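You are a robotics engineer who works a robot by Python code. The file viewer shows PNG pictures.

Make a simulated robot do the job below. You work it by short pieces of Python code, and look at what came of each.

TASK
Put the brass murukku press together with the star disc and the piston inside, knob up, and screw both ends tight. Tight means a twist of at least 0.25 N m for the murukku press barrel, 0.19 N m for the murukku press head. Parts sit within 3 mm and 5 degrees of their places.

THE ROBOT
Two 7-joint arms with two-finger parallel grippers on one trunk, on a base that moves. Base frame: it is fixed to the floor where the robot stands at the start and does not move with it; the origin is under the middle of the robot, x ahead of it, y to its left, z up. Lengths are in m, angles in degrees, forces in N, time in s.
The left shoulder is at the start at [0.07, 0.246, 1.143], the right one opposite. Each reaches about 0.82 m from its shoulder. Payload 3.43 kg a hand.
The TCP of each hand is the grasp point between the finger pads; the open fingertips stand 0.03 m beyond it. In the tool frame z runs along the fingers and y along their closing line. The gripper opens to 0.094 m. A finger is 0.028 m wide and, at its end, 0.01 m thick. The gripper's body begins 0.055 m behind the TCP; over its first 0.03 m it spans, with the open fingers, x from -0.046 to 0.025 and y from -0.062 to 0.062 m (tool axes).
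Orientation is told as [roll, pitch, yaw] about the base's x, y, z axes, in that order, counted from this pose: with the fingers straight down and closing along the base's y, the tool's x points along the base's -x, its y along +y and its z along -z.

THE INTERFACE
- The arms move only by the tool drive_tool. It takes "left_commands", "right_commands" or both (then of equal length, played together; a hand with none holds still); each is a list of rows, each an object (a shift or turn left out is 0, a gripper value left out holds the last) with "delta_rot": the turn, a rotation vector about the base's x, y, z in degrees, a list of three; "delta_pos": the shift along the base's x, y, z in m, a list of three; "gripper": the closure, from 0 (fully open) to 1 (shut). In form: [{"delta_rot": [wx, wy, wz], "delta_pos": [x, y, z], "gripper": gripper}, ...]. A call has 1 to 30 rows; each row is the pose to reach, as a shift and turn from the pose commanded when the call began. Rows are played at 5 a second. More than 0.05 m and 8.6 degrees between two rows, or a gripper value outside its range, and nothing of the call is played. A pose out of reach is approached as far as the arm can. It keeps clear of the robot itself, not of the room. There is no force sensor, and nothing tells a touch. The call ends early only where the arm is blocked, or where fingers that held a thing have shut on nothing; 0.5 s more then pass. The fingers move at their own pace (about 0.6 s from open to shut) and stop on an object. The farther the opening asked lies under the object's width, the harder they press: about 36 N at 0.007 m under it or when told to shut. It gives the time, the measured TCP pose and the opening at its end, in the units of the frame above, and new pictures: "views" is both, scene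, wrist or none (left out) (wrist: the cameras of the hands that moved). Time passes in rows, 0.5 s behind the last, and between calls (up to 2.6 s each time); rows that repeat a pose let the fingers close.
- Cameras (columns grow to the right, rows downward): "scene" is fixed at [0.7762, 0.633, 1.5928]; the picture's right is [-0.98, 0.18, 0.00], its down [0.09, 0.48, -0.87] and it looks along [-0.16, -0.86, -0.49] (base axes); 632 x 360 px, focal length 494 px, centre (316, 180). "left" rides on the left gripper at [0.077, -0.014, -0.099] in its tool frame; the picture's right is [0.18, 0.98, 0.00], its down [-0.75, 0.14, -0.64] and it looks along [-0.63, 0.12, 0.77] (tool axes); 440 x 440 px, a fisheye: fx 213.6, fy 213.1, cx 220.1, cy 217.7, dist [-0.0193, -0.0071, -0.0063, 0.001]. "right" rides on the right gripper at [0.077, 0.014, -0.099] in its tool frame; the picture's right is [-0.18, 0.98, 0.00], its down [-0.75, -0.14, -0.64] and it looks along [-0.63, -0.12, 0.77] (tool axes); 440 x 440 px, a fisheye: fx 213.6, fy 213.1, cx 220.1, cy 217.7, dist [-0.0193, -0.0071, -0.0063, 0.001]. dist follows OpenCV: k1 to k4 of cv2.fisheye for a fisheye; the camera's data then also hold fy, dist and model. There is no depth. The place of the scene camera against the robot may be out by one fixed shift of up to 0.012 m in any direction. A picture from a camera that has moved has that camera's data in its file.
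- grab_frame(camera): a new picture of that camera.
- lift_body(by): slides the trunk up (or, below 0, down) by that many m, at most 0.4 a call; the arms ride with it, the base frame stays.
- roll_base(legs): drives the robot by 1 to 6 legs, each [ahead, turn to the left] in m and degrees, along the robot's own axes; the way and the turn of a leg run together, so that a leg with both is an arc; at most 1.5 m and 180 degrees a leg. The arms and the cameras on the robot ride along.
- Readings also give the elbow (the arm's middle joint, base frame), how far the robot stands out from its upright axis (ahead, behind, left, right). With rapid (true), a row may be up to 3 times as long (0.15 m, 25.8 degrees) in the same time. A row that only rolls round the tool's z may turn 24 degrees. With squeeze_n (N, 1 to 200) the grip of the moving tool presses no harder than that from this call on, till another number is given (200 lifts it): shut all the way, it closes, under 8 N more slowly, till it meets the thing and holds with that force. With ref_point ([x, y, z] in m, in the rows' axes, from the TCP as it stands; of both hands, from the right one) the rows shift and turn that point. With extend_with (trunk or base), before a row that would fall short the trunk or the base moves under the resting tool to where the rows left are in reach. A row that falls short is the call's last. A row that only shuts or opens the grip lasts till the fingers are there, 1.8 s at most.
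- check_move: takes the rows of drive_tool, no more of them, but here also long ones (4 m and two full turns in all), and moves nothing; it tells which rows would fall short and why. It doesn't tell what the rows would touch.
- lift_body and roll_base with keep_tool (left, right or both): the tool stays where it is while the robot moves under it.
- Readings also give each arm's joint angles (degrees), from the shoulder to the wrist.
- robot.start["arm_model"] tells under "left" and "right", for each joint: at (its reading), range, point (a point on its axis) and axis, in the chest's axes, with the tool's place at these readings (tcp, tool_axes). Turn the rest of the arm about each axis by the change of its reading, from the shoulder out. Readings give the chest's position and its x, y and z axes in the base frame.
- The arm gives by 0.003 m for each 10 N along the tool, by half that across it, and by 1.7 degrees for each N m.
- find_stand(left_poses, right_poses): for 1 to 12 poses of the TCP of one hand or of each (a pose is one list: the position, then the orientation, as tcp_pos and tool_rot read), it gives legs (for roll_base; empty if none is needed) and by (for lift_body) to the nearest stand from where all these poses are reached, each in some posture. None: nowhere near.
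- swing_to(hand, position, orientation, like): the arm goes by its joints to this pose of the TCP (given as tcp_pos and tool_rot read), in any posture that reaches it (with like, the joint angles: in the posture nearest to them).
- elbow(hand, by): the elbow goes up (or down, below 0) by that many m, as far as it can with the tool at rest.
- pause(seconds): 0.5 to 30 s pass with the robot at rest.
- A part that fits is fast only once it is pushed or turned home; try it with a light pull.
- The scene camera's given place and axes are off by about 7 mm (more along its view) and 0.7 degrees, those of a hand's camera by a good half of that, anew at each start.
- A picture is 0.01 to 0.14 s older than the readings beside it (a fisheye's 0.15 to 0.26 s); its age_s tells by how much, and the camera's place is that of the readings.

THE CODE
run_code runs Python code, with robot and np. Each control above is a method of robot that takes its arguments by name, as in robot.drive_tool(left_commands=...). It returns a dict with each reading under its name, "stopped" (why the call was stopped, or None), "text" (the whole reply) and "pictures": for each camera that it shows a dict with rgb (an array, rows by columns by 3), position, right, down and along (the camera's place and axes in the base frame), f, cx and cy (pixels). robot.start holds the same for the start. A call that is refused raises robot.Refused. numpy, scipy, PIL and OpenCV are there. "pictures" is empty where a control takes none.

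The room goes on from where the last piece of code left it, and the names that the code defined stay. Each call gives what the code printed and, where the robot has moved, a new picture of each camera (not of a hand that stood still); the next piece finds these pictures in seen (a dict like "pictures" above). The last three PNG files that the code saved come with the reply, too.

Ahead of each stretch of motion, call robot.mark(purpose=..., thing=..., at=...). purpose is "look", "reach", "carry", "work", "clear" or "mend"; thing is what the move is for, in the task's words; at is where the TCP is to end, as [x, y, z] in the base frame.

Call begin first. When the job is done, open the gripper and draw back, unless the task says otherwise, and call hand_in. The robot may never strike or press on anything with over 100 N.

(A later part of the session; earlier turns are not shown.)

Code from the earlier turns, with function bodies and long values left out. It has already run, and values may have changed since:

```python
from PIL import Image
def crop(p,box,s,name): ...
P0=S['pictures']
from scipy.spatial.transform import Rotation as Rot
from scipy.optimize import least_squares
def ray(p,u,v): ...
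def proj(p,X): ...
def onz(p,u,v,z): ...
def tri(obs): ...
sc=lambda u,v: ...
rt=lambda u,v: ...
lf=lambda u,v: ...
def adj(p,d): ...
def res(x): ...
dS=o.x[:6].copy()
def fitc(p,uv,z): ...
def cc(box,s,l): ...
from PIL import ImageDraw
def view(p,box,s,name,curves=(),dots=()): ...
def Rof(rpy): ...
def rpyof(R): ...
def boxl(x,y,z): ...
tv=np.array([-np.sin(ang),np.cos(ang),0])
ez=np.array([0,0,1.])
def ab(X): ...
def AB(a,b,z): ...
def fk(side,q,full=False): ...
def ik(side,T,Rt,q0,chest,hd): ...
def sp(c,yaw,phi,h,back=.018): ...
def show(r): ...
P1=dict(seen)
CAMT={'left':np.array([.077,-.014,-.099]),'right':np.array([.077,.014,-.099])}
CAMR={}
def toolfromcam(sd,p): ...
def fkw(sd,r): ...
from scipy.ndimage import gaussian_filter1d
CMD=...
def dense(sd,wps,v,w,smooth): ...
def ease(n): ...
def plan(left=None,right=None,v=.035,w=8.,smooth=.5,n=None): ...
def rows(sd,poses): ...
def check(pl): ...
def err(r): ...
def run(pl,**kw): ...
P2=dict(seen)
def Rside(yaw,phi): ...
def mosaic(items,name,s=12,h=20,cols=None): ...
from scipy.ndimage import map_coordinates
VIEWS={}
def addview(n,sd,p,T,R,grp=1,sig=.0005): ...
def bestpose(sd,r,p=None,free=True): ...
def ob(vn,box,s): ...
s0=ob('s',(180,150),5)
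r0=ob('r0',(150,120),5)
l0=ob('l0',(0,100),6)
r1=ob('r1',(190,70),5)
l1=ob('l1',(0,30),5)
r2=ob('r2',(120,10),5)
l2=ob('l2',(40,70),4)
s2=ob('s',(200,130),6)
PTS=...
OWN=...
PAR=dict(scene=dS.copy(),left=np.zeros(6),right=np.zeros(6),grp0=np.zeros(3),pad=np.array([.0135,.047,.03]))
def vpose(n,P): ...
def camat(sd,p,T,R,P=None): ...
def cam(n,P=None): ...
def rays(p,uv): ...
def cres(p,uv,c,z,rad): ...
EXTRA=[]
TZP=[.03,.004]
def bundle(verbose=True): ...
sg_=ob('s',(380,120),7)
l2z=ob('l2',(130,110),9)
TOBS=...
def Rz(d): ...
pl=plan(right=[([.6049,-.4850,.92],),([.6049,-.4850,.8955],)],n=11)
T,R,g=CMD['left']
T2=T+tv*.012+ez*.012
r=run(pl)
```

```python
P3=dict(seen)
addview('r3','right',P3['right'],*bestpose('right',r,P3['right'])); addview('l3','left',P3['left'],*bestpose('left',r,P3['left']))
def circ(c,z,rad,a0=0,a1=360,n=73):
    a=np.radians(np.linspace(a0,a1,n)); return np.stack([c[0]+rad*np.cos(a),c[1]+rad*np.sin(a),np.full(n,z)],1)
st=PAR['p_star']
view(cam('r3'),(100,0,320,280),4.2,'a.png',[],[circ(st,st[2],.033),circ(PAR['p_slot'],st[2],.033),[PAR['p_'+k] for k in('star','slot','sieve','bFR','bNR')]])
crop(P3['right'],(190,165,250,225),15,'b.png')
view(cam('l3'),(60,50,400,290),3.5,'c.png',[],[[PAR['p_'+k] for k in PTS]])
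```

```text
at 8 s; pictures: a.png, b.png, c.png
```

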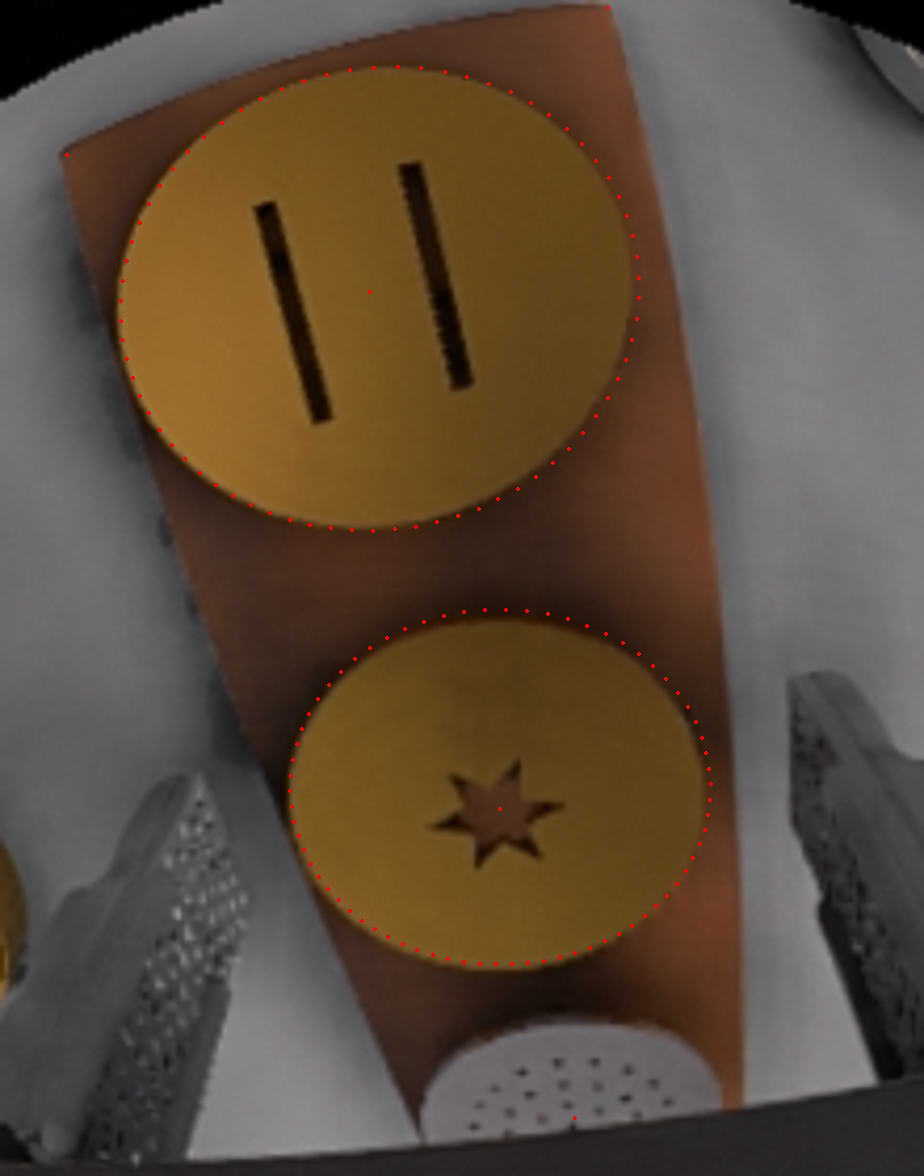

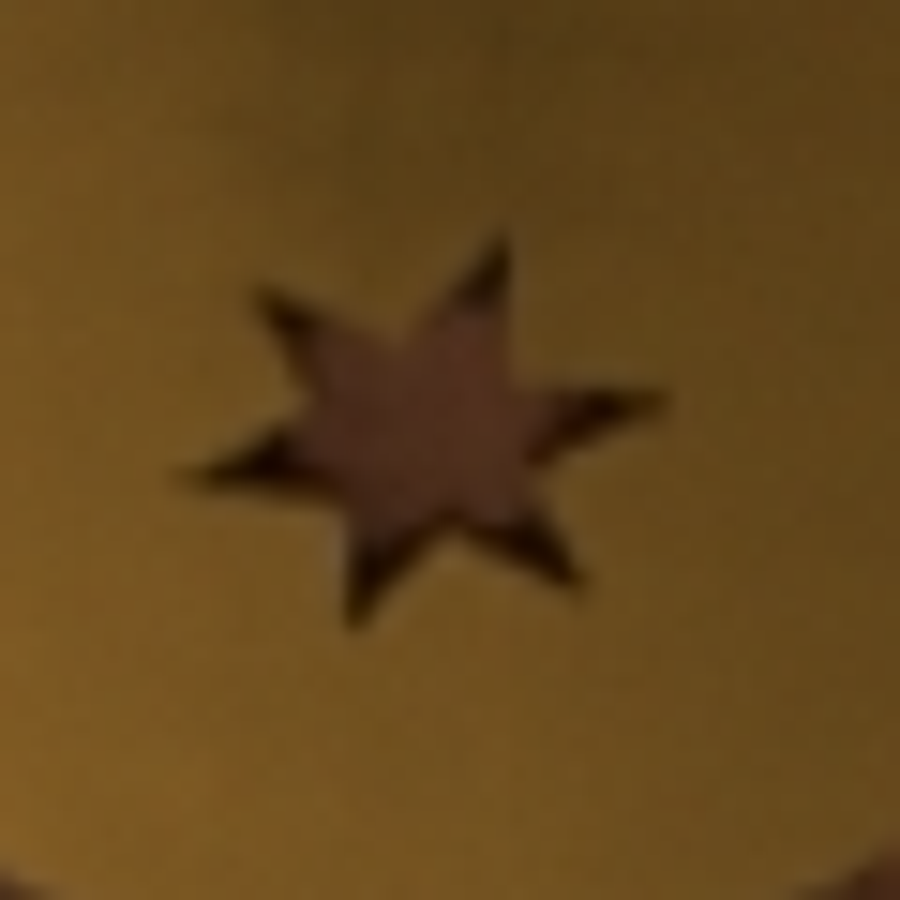

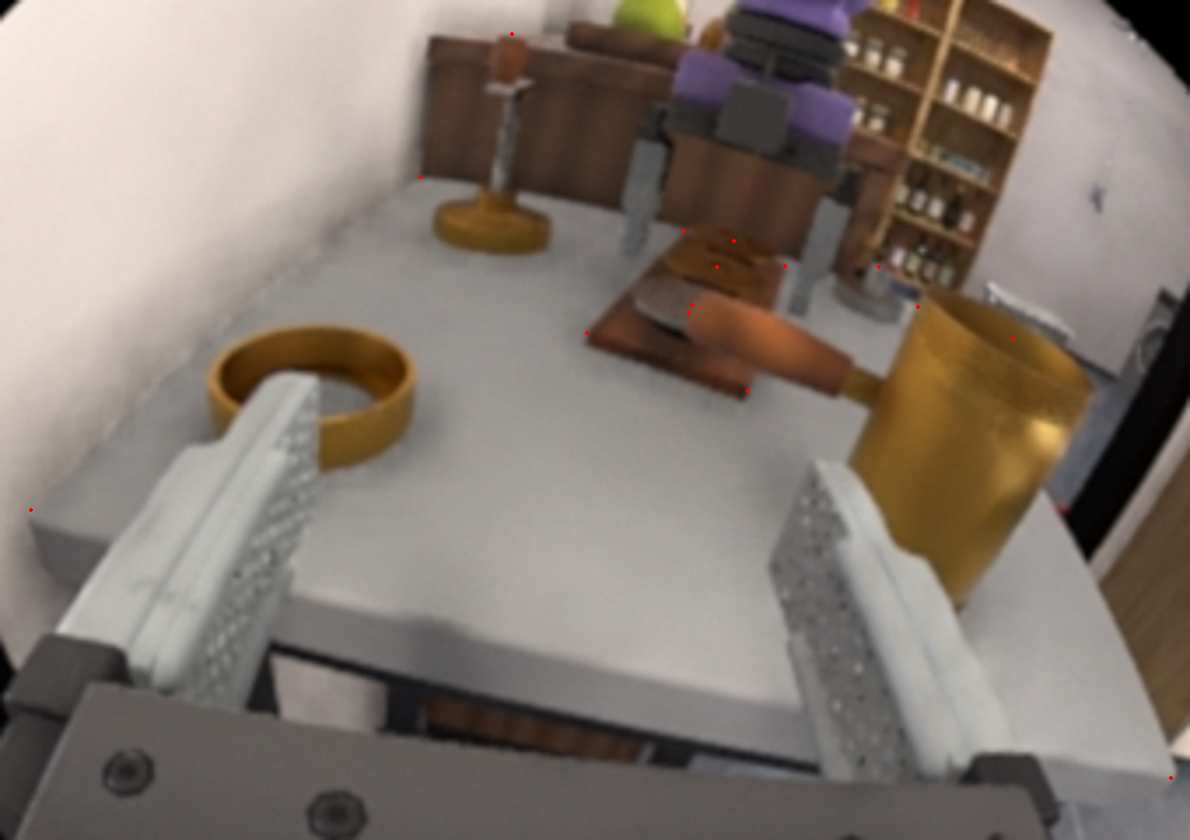

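```python
def edges(p,c,z,rad,a0=0,a1=360,n=60,w=2.5,thr=4,feat=None,sign=0):
    a=np.radians(np.linspace(a0,a1,n)); f=lambda a,rr:proj(p,np.stack([c[0]+rr*np.cos(a),c[1]+rr*np.sin(a),np.full(len(a),z)],1))
    q=f(a,rad); t=f(a+.01,rad)-q; t/=np.linalg.norm(t,axis=1)[:,None]; nr=np.stack([t[:,1],-t[:,0]],1); nr*=np.sign(((f(a,rad*1.02)-q)*nr).sum(1))[:,None]
    im=p['rgb'].astype(float); ch=[im[...,i] for i in range(3)] if feat is None else [feat(im)]
    s=np.arange(-w-.5,w+.51,.1); out=[]
    for qi,ni,ti in zip(q,nr,t):
        pr=np.mean([[map_coordinates(cch,[(qi[1]+k*ti[1]+s*ni[1]),(qi[0]+k*ti[0]+s*ni[0])],order=1) for cch in ch] for k in(-1,-.5,0,.5,1)],0)
        g=gaussian_filter1d(pr,5,axis=1,order=1,mode='nearest')*10
        m=np.linalg.norm(g,axis=0) if not sign else sign*g.mean(0); i=np.argmax(m)
        if m[i]>thr and 5<i<len(s)-6: out.append(qi+s[i]*ni)
    return np.array(out)
def fitcz(p,uv,c,z,rad,free='xyr'):
    x0=dict(x=c[0],y=c[1],z=z,r=rad)
    def f(x):
        d=dict(x0,**dict(zip(free,x))); return cres(p,uv,(d['x'],d['y']),d['z'],d['r'])
    o=least_squares(f,[x0[k] for k in free],x_scale=.001,loss='soft_l1',f_scale=.3); d=dict(x0,**dict(zip(free,o.x)))
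    return np.array([d[k] for k in 'xyzr']),round(float(np.median(np.abs(o.fun))),2),len(uv)
def viewuv(p,box,s,name,uvs,curves=()):
    view(p,box,s,name,curves); im=Image.open(name); d=ImageDraw.Draw(im)
    for uv,col in zip(uvs,[(255,0,0),(0,255,255),(255,0,255),(0,0,255),(255,255,255)]*3):
        for u,v in uv: x=(u+.5-box[0])*s;y=(v+.5-box[1])*s; d.ellipse([x-1.5,y-1.5,x+1.5,y+1.5],fill=col)
    im.save(name)
yel=lambda im:(im[...,1]-im[...,2])
DE=[]
for vn in('r2','r3'):
    for k in('star','slot'):
        c=PAR['p_'+k]; uv=edges(cam(vn),c,c[2],.033,w=3,thr=2); DE.append((vn,k,uv[::2])); print(vn,k,fitcz(cam(vn),uv,c,c[2],.033))
r3=ob('r3',(100,0),4.2); l3=ob('l3',(60,50),3.5)
PTS['star'].append(ob('r3',(190,165),15)(426,440)); PTS['bFR'].append(r3(59,155)); PTS['slot'].append(r3(365,293))
PTS['bFL'].append(l3(586,335)); PTS['bNL'].append(l3(747,391)); PTS['cFL'].append(l3(28,518)); PTS['cNL'].append(l3(1172,772)); PTS['cFR'].append(l3(422,178)); PTS['knob'].append(l3(512,38)); PTS['htip'].append(l3(690,314))
PAR['rdisc']=np.array([.033])
EXTRA.append(lambda P,C:np.concatenate([cres(C[vn],uv,P['p_'+k],P['p_'+k][2],P['rdisc'][0])/.6 for vn,k,uv in DE]))
bundle(['scene','left','right','pad','p_s','p_c','rd','v_r','v_l3'])
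crop(P3['left'],(110,135,190,195),14,'a.png')
```

```text
r2 star (array([ 0.6053, -0.4848,  0.8725,  0.0324]), 0.09, 60)
r2 slot (array([ 0.569 , -0.5563,  0.8724,  0.0324]), 0.05, 60)
r3 star (array([ 0.6064, -0.4844,  0.8725,  0.0328]), 0.14, 60)
r3 slot (array([ 0.5695, -0.5567,  0.8724,  0.0327]), 0.08, 60)
cost 53.83010749083224 364 118
scene [-0.0062  0.0048 -0.0018  0.0067 -0.0014  0.0004] +- [2.9 2.8 3.  1.8 3.1 2.1]
left [-0.0033  0.0003  0.0056 -0.0021 -0.0033  0.0027] +- [0.5 0.4 0.8 1.7 2.1 1.9]
right [-0.0022  0.0005  0.0058 -0.0012  0.0005 -0.0056] +- [0.4 0.4 0.8 2.4 2.  2. ]
pad [0.0137 0.0473 0.0292] +- [0.1 0.2 0.7]
v_r0 [-0.0001  0.0003  0.0002  0.0005 -0.0003  0.0005] +- [0.5 0.5 0.5 1.2 1.2 1.2]
v_r1 [ 0.0018  0.0002 -0.0015 -0.0021 -0.0008 -0.0006] +- [1.  1.  1.1 2.9 3.2 2.4]
v_r2 [ 0.0001 -0.0003 -0.0001 -0.0005 -0.0001 -0.0005] +- [0.3 0.4 0.4 1.2 1.2 1.1]
p_star [ 0.6055 -0.4851  0.8726] +- [0.4 0.4 0.7]
p_sieve [ 0.6416 -0.4144  0.8725] +- [0.5 0.6 0.7]
p_slot [ 0.5692 -0.5563  0.8724] +- [0.4 0.5 0.7]
p_cNL [ 0.4918 -0.1464  0.848 ] +- [1.2 1.1 1. ]
p_cNR [ 0.37   -0.5947  0.8482] +- [1.6 1.7 1.4]
p_cFR [ 0.7832 -0.7073  0.848 ] +- [1.7 2.  1.2]
p_cFL [ 0.9037 -0.2599  0.8476] +- [1.5 2.  1.3]
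rdisc [0.0323] +- [0.1]
v_r3 [-0.0003  0.0001 -0.0007  0.0001  0.0003  0.0002] +- [0.3 0.4 0.4 1.2 1.2 1.1]
v_l3 [-0.      0.      0.0001 -0.0004 -0.0003 -0.0004] +- [0.4 0.5 0.5 1.2 1.2 1.2]
at 8 s; pictures: a.png
```

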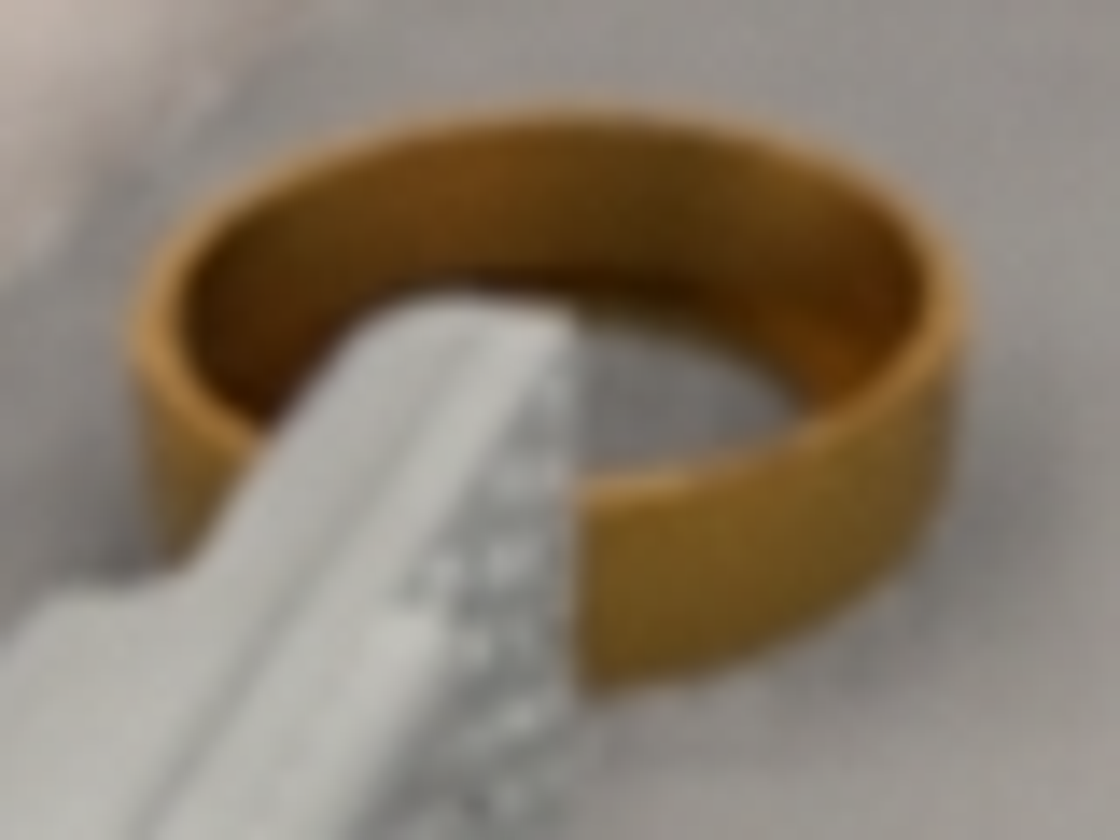

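```python
ZT=0.848
RO=[('l3','o',cc((110,135),14,[(130,335),(175,220),(330,135),(560,96),(780,130),(920,205),(968,305),(900,400),(750,470),(620,497),(200,445)])),
('l3','i',cc((110,135),14,[(180,320),(230,215),(350,153),(560,120),(760,148),(880,210),(925,300),(870,385),(740,452),(620,477),(230,412)])),
('l3','b',cc((110,135),14,[(600,700),(750,665),(860,600),(925,530)])),
('s','o',cc((205,235),20,[(112,410),(200,245),(450,148),(680,200),(775,320),(700,450),(420,545),(200,510)])),
('s','i',cc((205,235),20,[(140,390),(230,255),(450,175),(660,215),(738,320),(660,440),(420,522),(220,485)])),
('s','b',cc((205,235),20,[(140,540),(220,630),(420,678),(600,635),(720,550)])),
('l2','o',cc((40,70),4,[(925,222),(1000,259),(1080,285),(1140,299)]))]
def f(x): return np.concatenate([cres(cam(vn),np.array(uv),x[:2],x[3] if k=='b' else x[2],x[5] if k=='i' else x[4]) for vn,k,uv in RO])
o=least_squares(f,[.81,-.322,.868,.848,.038,.034],x_scale=.001,loss='soft_l1'); print(o.x,np.round(o.fun,1))
RING=o.x.copy()
pl=plan(right=[(CMD['right'][0]+[0,0,.045],),([.70,-.41,.96],),([RING[0],RING[1],.95],),([RING[0],RING[1],.918],)],v=.035)
check(pl)
```

```text
[ 0.8103 -0.3185  0.8708  0.8521  0.038   0.0339] [ 0.4 -0.3 -0.3 -0.4 -0.   0.  -0.3  0.1  0.3  0.4 -0.2  0.9 -0.  -0.
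  0.1  0.1 -0.  -0.4 -0.3 -0.3 -0.1  0.3 -0.3 -0.3  0.4  0.5 -0.6  0.2
 -0.1  0.5 -0.2 -0.2  0.  -0.4 -0.8  0.3  0.2  0.4 -0.1  0.2  0.1 -0.3
 -0.1 -0.  -0.2  0.1  0.5 -0.5  0.7  0.3 -0.4]
12 rows: every row is in reach
at 8 s; pictures: scene
```

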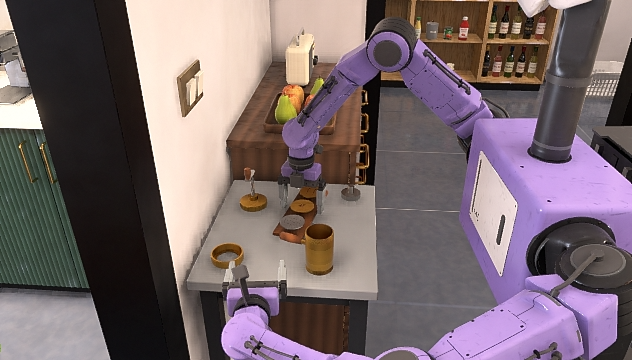

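```python
def grip(sd,g,n=1): return [(CMD[sd][0].copy(),CMD[sd][1],g)]*n
r=run({'right':grip('right',1.0)},squeeze_n=15,views='wrist'); Pg=r['pictures']
assert .058<r['right_width']<.068
robot.mark(purpose='carry',thing='star disc',at=[.811,-.321,.901])
pl=plan(right=[(CMD['right'][0]+[0,0,.05],),([.70,-.41,.972],),([.811,-.321,.962],),([.811,-.321,.925],)],v=.035)
r=run(pl)
```

```text
left cmd [ 0.7473 -0.1679  0.9194] err mm [ 2.4  0.3 -1. ] fk [0.3 0.1 0. ] rot [0.1  0.01 0.  ] [0.01 0.04 0.01] w 0.0942 q [74.2, 25.9, 78.2, 71.1, 24.2, -49.5, 74.3]
right cmd [ 0.6049 -0.485   0.8955] err mm [ 1.9 -0.7 -1.4] fk [ 0.8  0.6 -0.4] rot [ 0.05  0.09 -0.1 ] [0.02 0.1  0.07] w 0.0638 q [137.3, 4.5, -20.1, 102.4, 28.4, -43.1, -92.7]
t 10.3 stopped None chest [0.2032, -0.0177, 1.1423] [-0.723, 0.117]
left cmd [ 0.7473 -0.1679  0.9194] err mm [ 2.6  0.5 -1. ] fk [1.  0.5 0.1] rot [0.1  0.01 0.  ] [ 0.03 -0.08  0.09] w 0.0942 q [74.2, 25.9, 78.2, 71.0, 24.2, -49.5, 74.2]
right cmd [ 0.811 -0.321  0.925] err mm [ 1.8 -0.5 -0.1] fk [-0.1 -0.5 -0.6] rot [ 0.05  0.31 -0.  ] [-0.06  0.15  0.  ] w 0.0638 q [114.6, -11.6, -11.1, 51.8, 37.8, -75.8, -52.2]
t 13.3 stopped None chest [0.2032, -0.0167, 1.1425] [-0.723, 0.117]
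at 13 s; pictures: scene, right
```

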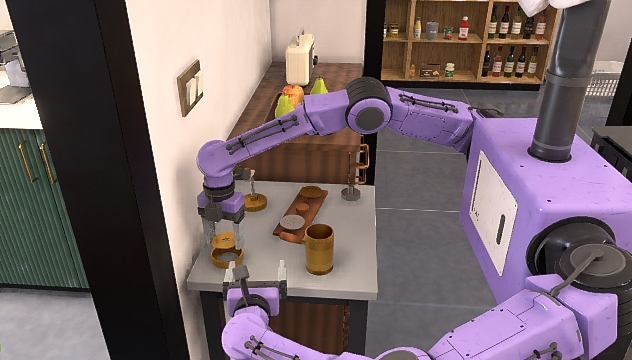

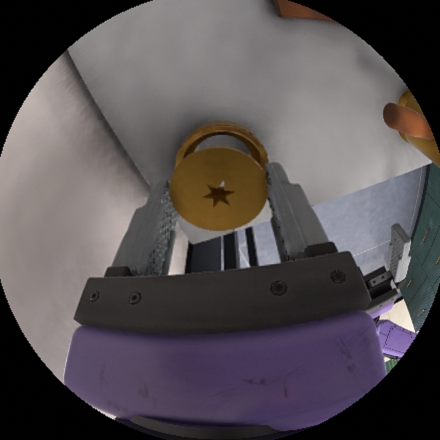

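```python
def snap(c,n=3):
    ps=[robot.grab_frame(camera=c)['pictures'][c] for _ in range(n)]; p=dict(ps[-1]); p['rgb']=np.round(np.mean([x['rgb'] for x in ps],0)).astype(np.uint8); return p
P4={c:snap(c) for c in('left','right','scene')}
addview('r4','right',P4['right'],*bestpose('right',r,P4['right'])); addview('l4','left',P4['left'],*bestpose('left',r,P4['left']))
T3,R3=vpose('r3',PAR); dtool=R3.T@(PAR['p_star']-T3); print('disc in tool',dtool)
T4,R4=vpose('r4',PAR); dc=T4+R4@dtool; print(dc)
view(cam('r4'),(160,110,280,240),8,'a.png',[],[circ(dc,dc[2],.0323),circ(RING,RING[2],.038),circ(RING,RING[2],.034)])
view(cam('l4'),(90,70,210,200),8,'b.png',[],[circ(dc,dc[2],.0323),circ(RING,RING[2],.038),circ(RING,RING[2],.034)])
crop(P4['right'],(160,110,280,180),10,'c.png')
```

```text
disc in tool [-0.0001 -0.0004  0.0224]
[ 0.8118 -0.3215  0.9024]
at 13 s; pictures: a.png, b.png, c.png
```

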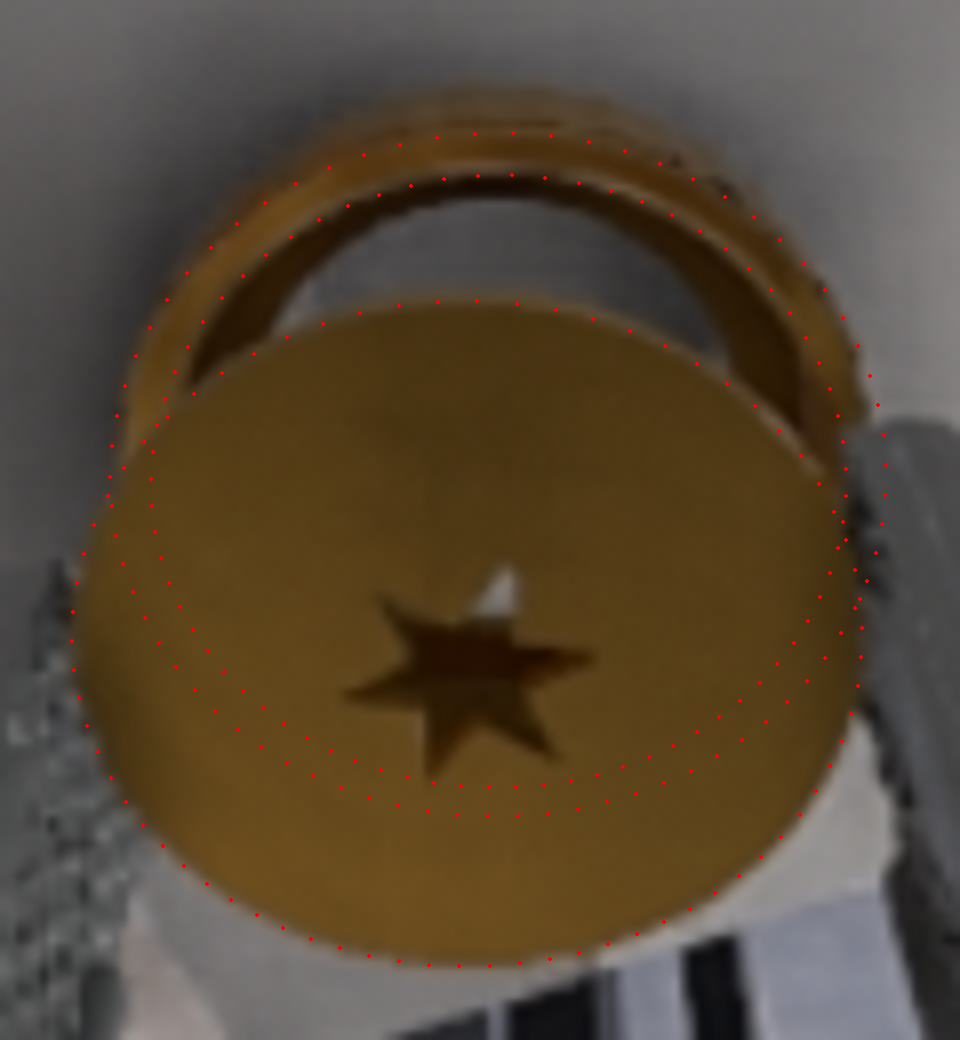

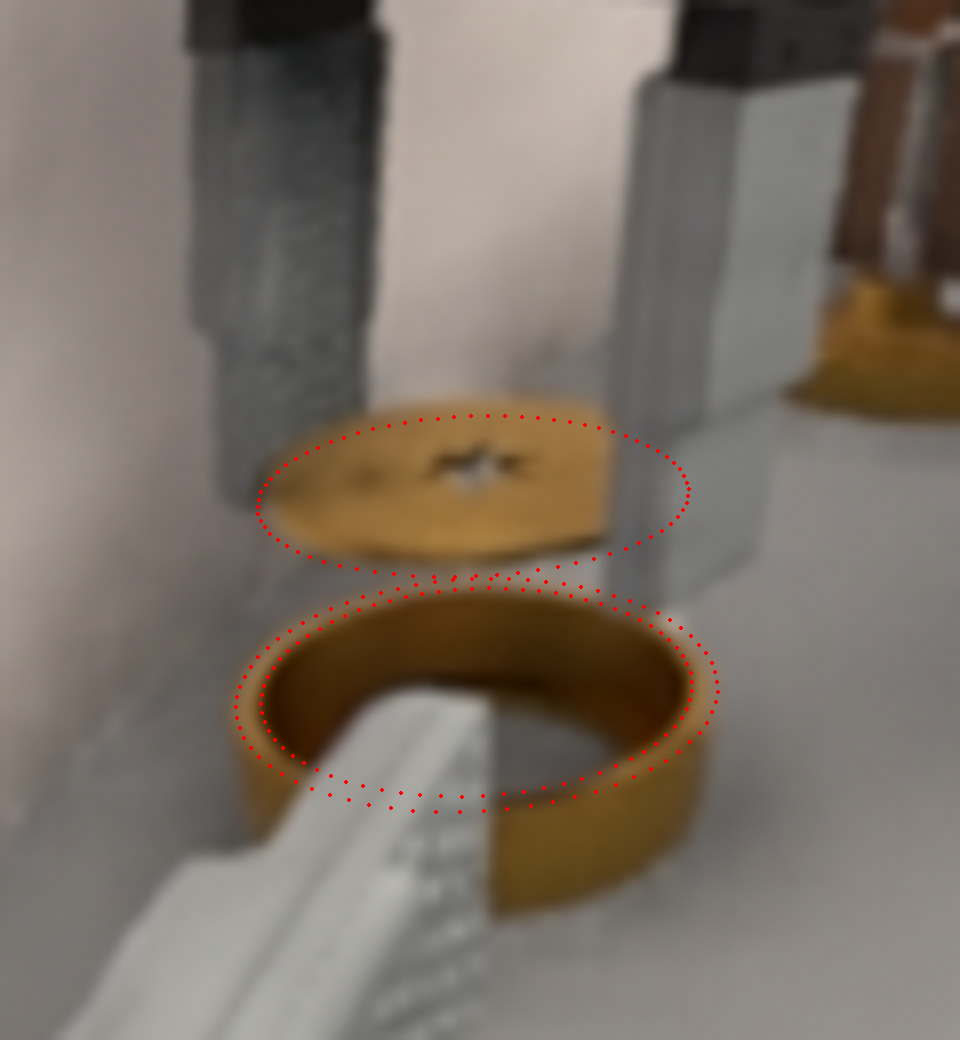

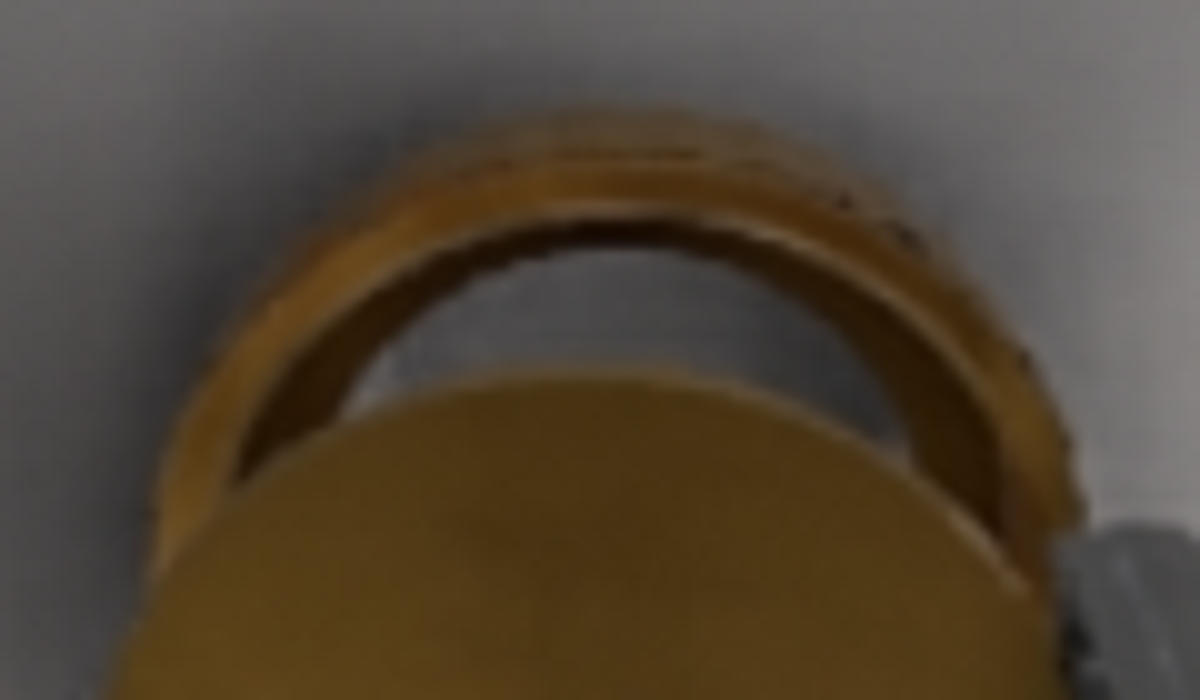

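```python
VIEWS['s4']=dict(sd='scene',p=P4['scene'])
RO2=[(('l4' if vn=='l3' else vn),k,np.array(uv)) for vn,k,uv in RO if vn!='l3']
e1=edges(cam('l4'),RING,RING[2],.038,170,400,40,w=2,feat=lambda im:im[...,2]); e2=edges(cam('l4'),RING,RING[2],.034,150,410,40,w=1.5,sign=1,feat=lambda im:im[...,0]); e3=edges(cam('l4'),RING,RING[3],.038,125,175,8,w=2,feat=lambda im:im[...,2])
e4=np.concatenate([edges(cam('l4'),dc,dc[2]+.0025,.0323,265,365,20,w=2,feat=lambda im:im[...,2]),edges(cam('l4'),dc,dc[2]+.002,.0323,45,80,8,w=2,feat=lambda im:im[...,2])])
e4b=edges(cam('l4'),dc,dc[2]+.0015,.0323,70,145,15,w=2,feat=lambda im:im[...,2])
viewuv(cam('l4'),(90,70,210,200),8,'b.png',[e1,e2,e3,e4,e4b])
f1=edges(cam('r4'),RING,RING[2]-.001,.033,170,310,30,w=1.8,sign=1,feat=lambda im:im[...,0],thr=3); f2=np.concatenate([edges(cam('r4'),RING,RING[2],.0375,a,b,6,w=2,feat=yel,thr=2) for a,b in((165,185),(300,325))])
f3=edges(cam('r4'),dc,dc[2],.0323,-10,130,30,w=2,feat=lambda im:im[...,2]); f3b=edges(cam('r4'),dc,dc[2],.0323,205,265,12,w=2,feat=lambda im:im[...,2])
f4=edges(cam('r4'),[.811,-.321],.851,.0265,185,295,20,w=3,feat=lambda im:im[...,2],sign=-1)
f5=edges(cam('r4'),[.811,-.321],.848,.0375,200,280,20,w=2.5,feat=lambda im:im[...,0]-im[...,2],thr=2)
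viewuv(cam('r4'),(160,110,280,240),8,'a.png',[f1,f2,f3,f3b,f4,f5])
view(cam('s4'),(195,205,265,275),14,'c.png',[],[circ(dc,dc[2],.0323),circ(RING,RING[2],.038),[dc]])
```

```text
at 13 s; pictures: b.png, a.png, c.png
```

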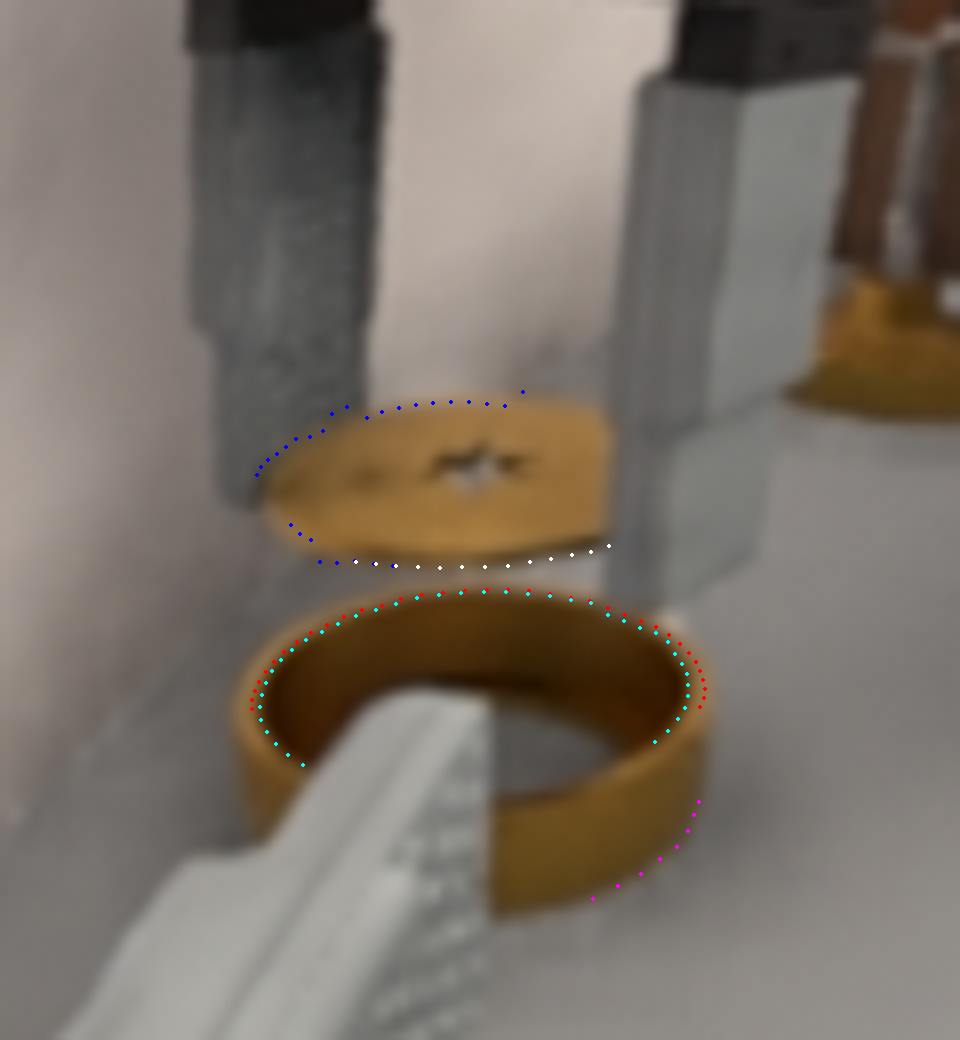

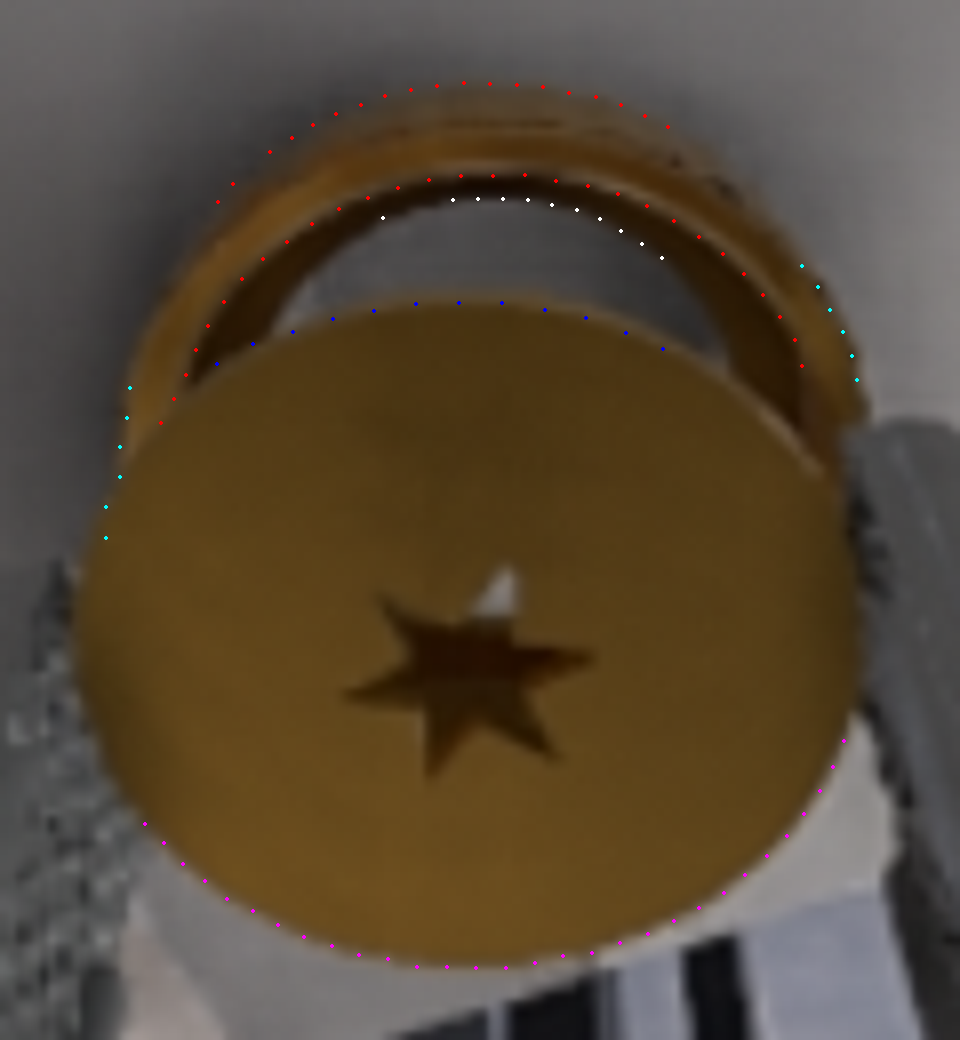

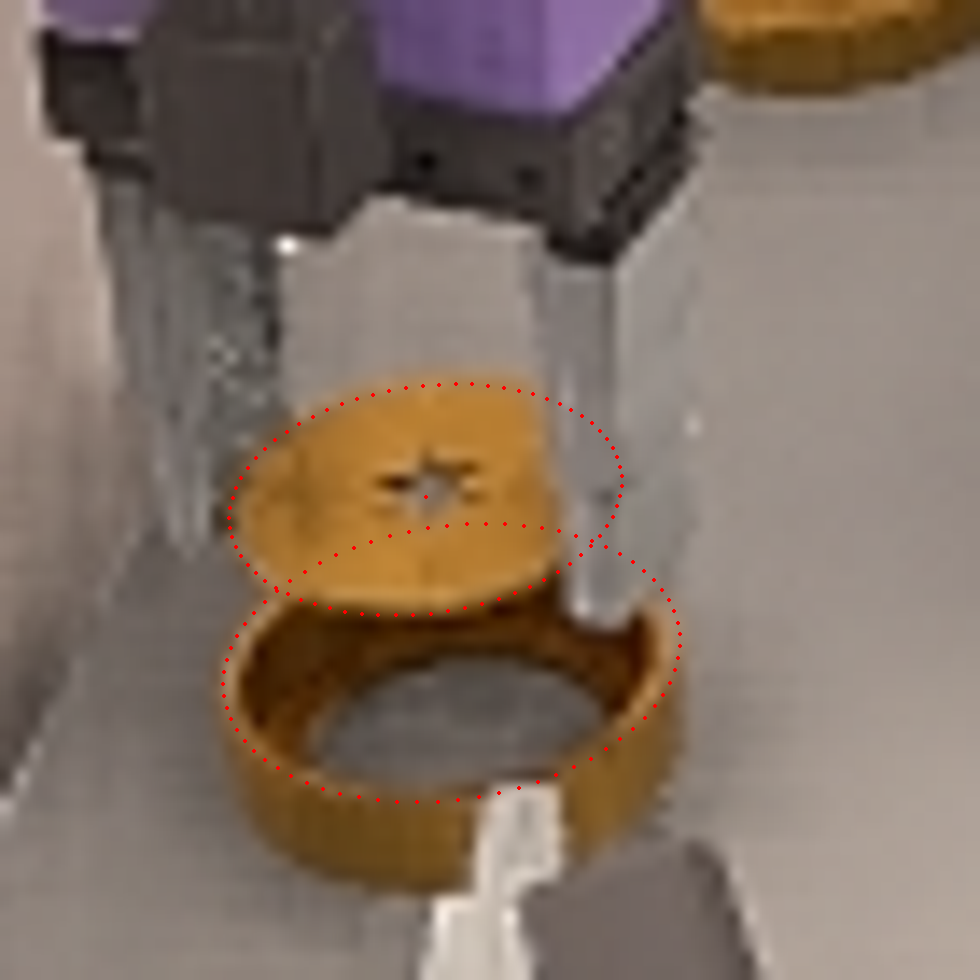

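```python
PAR['loff']=np.zeros(3)
def vpose(n,P=None):
    P=P or PAR
    V=VIEWS[n]; d=P.get('v_'+n,np.zeros(6)); T=V['T']+d[:3]; R=Rot.from_rotvec(d[3:]).as_matrix()@V['R']
    if V['grp']==0:
        g=P['grp0']; Rg=Rot.from_rotvec([0,0,g[2]]).as_matrix(); T=Rg@T+[g[0],g[1],0]; R=Rg@R
    if V['sd']=='left' and n not in('l0','l1'): T=T+P['loff']
    return T,R
PAR['ring']=np.array([.811,-.32,.869,.85,.0375,.0335]); PAR['dt']=dtool.copy()
RO3=[(vn,k,np.array(uv),.6) for vn,k,uv in RO]+[('l4','i',e2[::3],.5),('l4','b',e3[::2],.5),('r4','i',f1[::2],.4),('r4','o',f2[2:],.5),('r4','b',f5[3::2],.6)]
def ex_ring(P,C):
    x=P['ring']; r=[cres(C[vn],uv,x[:2],x[3] if k=='b' else x[2],x[5] if k=='i' else x[4])/s for vn,k,uv,s in RO3]
    T,R=vpose('r4',P); d=T+R@P['dt']; rd=P['rdisc'][0]
    r+=[cres(C['r4'],f3[::2],d,d[2],rd)/.4,cres(C['r4'],f3b[1::2],d,d[2],rd)/.6,cres(C['l4'],e4[1:10:2],d,d[2],rd)/.5,cres(C['l4'],e4b[::2],d,d[2]-.0018,rd)/.6]
    for vn,u,v in[ob('r4',(160,110),8)(469,680),ob('l4',(90,70),8)(480,465),ob('s4',(195,205),14)(428,486)]: r.append((proj(C[vn],d)[0]-[u,v])/.3)
    r+=[P['loff']/.002,[(x[3]-P['p_cNL'][2])/.001,P['dt'][1]/.0002,(P['dt'][2]-.0224)/.0005]]
    return np.concatenate(r)
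EXTRA.append(ex_ring)
bundle(['scene','left','right','pad','p_s','p_cN','rd','v_r4','v_l4','loff','ring','dt'])
T4,R4=vpose('r4'); dc=T4+R4@PAR['dt']; print(T4,dc,PAR['ring'][:3]-dc)
```

```text
cost 102.99175220426642 523 142
scene [-0.006   0.006  -0.0023  0.0064 -0.0002  0.001 ] +- [2.8 2.5 2.7 1.8 2.5 1.9]
left [-0.0031  0.0001  0.0056 -0.0024 -0.0028  0.0003] +- [0.5 0.3 0.8 1.6 1.9 1.7]
right [-0.0018  0.0006  0.0058 -0.0007 -0.0004 -0.0056] +- [0.4 0.4 0.8 2.3 1.9 1.9]
pad [0.0137 0.0475 0.0297] +- [0.1 0.2 0.7]
p_star [ 0.6053 -0.4852  0.8723] +- [0.4 0.4 0.7]
p_sieve [ 0.6415 -0.4142  0.8722] +- [0.5 0.6 0.8]
p_slot [ 0.569  -0.5564  0.8721] +- [0.5 0.5 0.7]
p_cNL [ 0.4915 -0.1458  0.8486] +- [1.2 1.1 1.1]
p_cNR [ 0.3694 -0.5944  0.8487] +- [1.6 1.7 1.4]
rdisc [0.0323] +- [0.1]
loff [ 0.0001  0.0011 -0.0007] +- [0.5 0.9 0.8]
ring [ 0.8107 -0.3186  0.8693  0.8504  0.038   0.0336] +- [0.5 0.5 0.8 0.9 0.2 0.2]
dt [ 0.0003 -0.0001  0.0219] +- [0.4 0.1 0.5]
v_r4 [-0.     -0.0001  0.0014  0.0001 -0.0002 -0.    ] +- [0.4 0.5 0.7 1.2 1.2 1.2]
v_l4 [-0.0002  0.     -0.0001 -0.0002  0.     -0.0001] +- [0.4 0.5 0.4 1.2 1.2 1.2]
[ 0.8114 -0.3215  0.9262] [ 0.8112 -0.3218  0.9043] [-0.0006  0.0032 -0.035 ]
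at 13 s; pictures: none, as the robot has not moved
```

```python
r=run(plan(right=[(CMD['right'][0]+[-.0005,.0029,-.0245],)],v=.015))
P5={c:snap(c) for c in('left','right')}
addview('r5','right',P5['right'],*bestpose('right',r,P5['right'])); addview('l5','left',P5['left'],*bestpose('left',r,P5['left']))
PAR['v_r5']=PAR['v_r4'].copy(); PAR['v_l5']=PAR['v_l4'].copy()
T5,R5=vpose('r5'); dc=T5+R5@PAR['dt']; RG=PAR['ring']; print(RG[:3]-dc)
view(cam('r5'),(160,120,280,240),8,'a.png',[],[circ(dc,dc[2],.0323),circ(RG,RG[2],.038),circ(RG,RG[3],.038)])
view(cam('l5'),(100,100,200,200),10,'b.png',[],[circ(dc,dc[2],.0323),circ(RG,RG[2],.038)])
```

```text
left cmd [ 0.7473 -0.1679  0.9194] err mm [ 2.3  0.5 -0.8] fk [1.  0.5 0.2] rot [0.   0.01 0.  ] [ 0.03 -0.08  0.09] w 0.0942 q [74.2, 25.9, 78.2, 71.0, 24.2, -49.5, 74.2]
right cmd [ 0.8105 -0.3181  0.9005] err mm [ 2.1 -2.  -0.6] fk [ 0.4 -0.7  0. ] rot [ 0.   0.  -0.1] [ 0.   -0.08 -0.07] w 0.0638 q [112.1, -11.8, -11.1, 51.5, 37.0, -72.8, -53.0]
t 14.6 stopped None chest [0.2029, -0.0166, 1.1426] [-0.723, 0.117]
[-0.0004  0.0007 -0.0108]
at 15 s; pictures: scene, right, a.png, b.png
```

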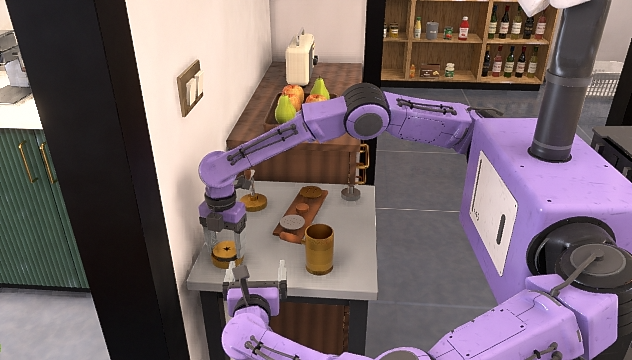

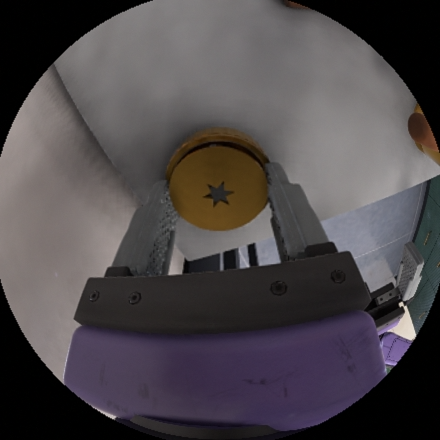

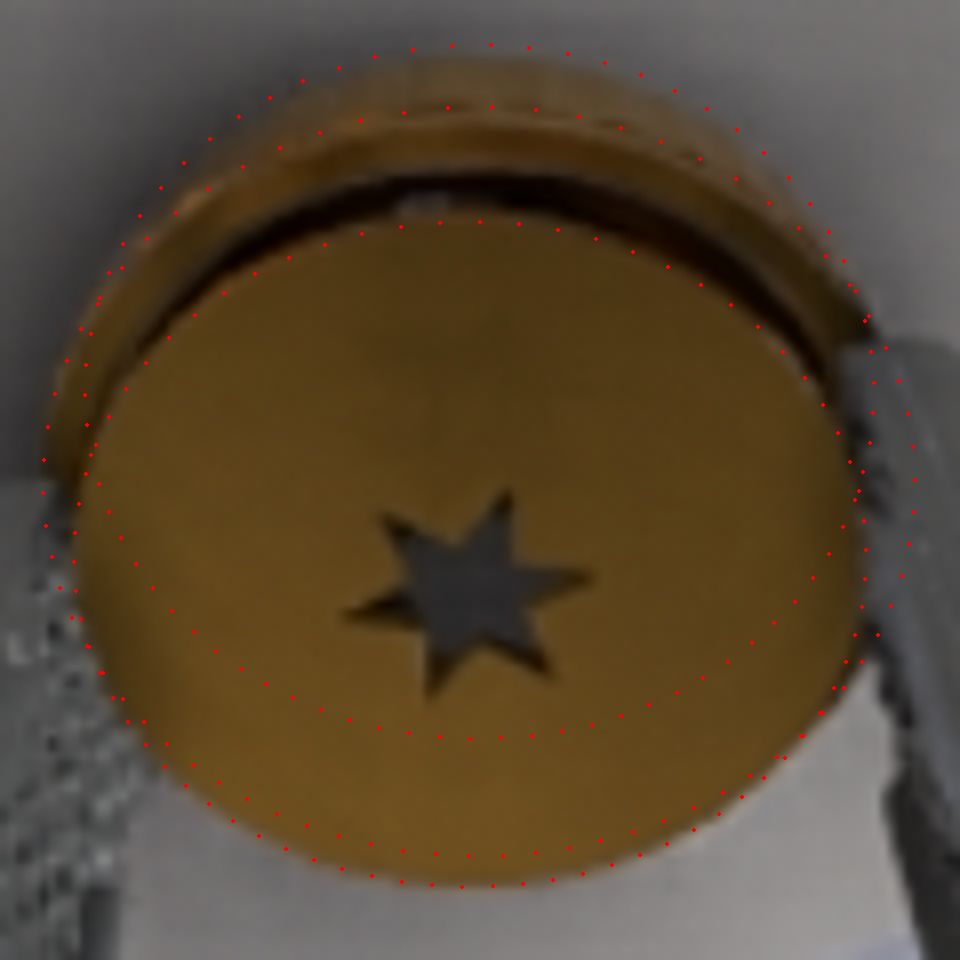

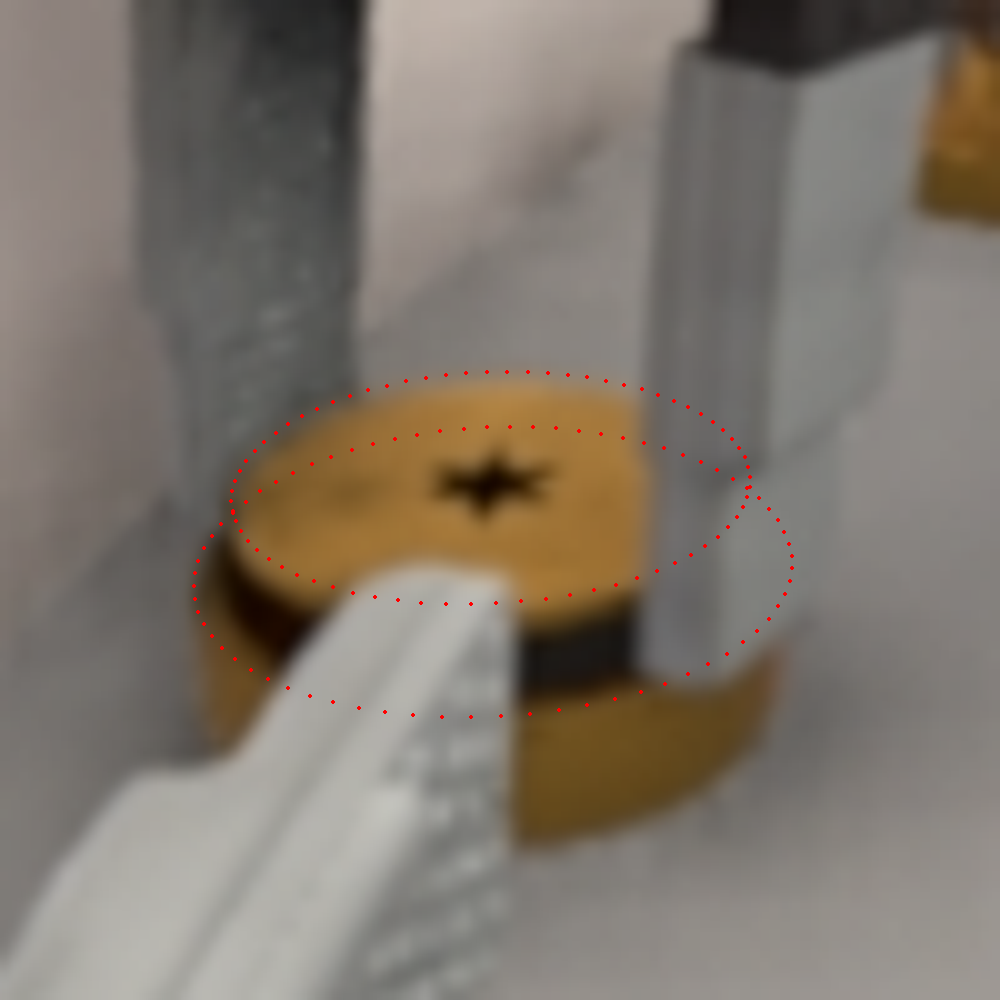

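```python
P5b={c:snap(c) for c in('left','right','scene')}
print([np.abs(P5b[c]['rgb'].astype(int)-P5[c]['rgb']).mean() for c in('left','right')],P5b['right']['age_s'])
VIEWS['r5']['p']=P5b['right'];VIEWS['l5']['p']=P5b['left']
g1=edges(cam('r5'),RG,RG[2]+.001,.0336,180,300,24,w=1.8,sign=1,feat=lambda im:im[...,0],thr=3)
g2=edges(cam('r5'),RG,RG[3]+.001,.038,210,275,14,w=2.5,feat=lambda im:im[...,0]-im[...,2],thr=2)
g3=edges(cam('r5'),RG,RG[2]+.001,.038,160,180,6,w=2,feat=yel,thr=2)
g4=edges(cam('r5'),RG,RG[2]+.001,.038,305,325,6,w=2,feat=yel,thr=2)
viewuv(cam('r5'),(160,120,280,240),8,'a.png',[g1,g2,g3,g4])
RO3+=[('r5','i',g1[::2],.4),('r5','b',g2[::2],.6),('r5','o',g4,.6)]
VIEWS['r4']['sig']=.001
def ex5(P,C):
    T,R=vpose('r5',P); d=T+R@P['dt']; vn,u,v=ob('l5',(100,100),10)(492,484)
    return np.r_[(proj(C[vn],d)[0]-[u,v])/.25,(P['v_l5'][:3]+VIEWS['l5']['T']-P['v_l4'][:3]-VIEWS['l4']['T'])/.00005,(P['v_l5'][3:]-P['v_l4'][3:])/.0001]
VIEWS['l5']['R']=VIEWS['l4']['R']
EXTRA.append(ex5)
bundle(['right','pad','p_st','p_cN','rd','v_r4','v_r5','loff','ring','dt'])
T5,R5=vpose('r5'); dc=T5+R5@PAR['dt']; print(T5,dc,PAR['ring'][:3]-dc)
RG=PAR['ring']
view(cam('l5'),(100,100,200,200),10,'b.png',[],[circ(dc,dc[2],.0323),circ(RG,RG[2],.038),[dc]])
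```

```text
[np.float64(3.9070833333333335), np.float64(0.6049896694214876)] 0.206
cost 116.64778723938154 566 154
right [-0.0018  0.0007  0.0055 -0.0002  0.0001 -0.0053] +- [0.4 0.4 0.7 2.3 1.9 1.9]
pad [0.0137 0.0475 0.0295] +- [0.1 0.2 0.7]
p_star [ 0.6054 -0.4851  0.8724] +- [0.4 0.4 0.7]
p_cNL [ 0.4915 -0.1457  0.8488] +- [1.2 1.1 1. ]
p_cNR [ 0.3693 -0.5944  0.8489] +- [1.6 1.7 1.4]
rdisc [0.0324] +- [0.1]
loff [ 0.0003  0.0011 -0.0004] +- [0.5 0.9 0.7]
ring [ 0.8109 -0.3183  0.8696  0.8508  0.0378  0.0336] +- [0.4 0.5 0.7 0.8 0.2 0.2]
dt [ 0.0002 -0.0001  0.022 ] +- [0.4 0.1 0.5]
v_r4 [ 0.0001  0.0001  0.0019  0.0009 -0.001  -0.0001] +- [0.4 0.4 0.5 2.4 2.4 2.5]
v_r5 [-0.0002 -0.0001  0.0004 -0.0003  0.      0.    ] +- [0.4 0.4 0.5 1.3 1.2 1.2]
[ 0.811  -0.3189  0.901 ] [ 0.811  -0.3191  0.8791] [-0.0001  0.0008 -0.0095]
at 15 s; pictures: a.png, b.png
```

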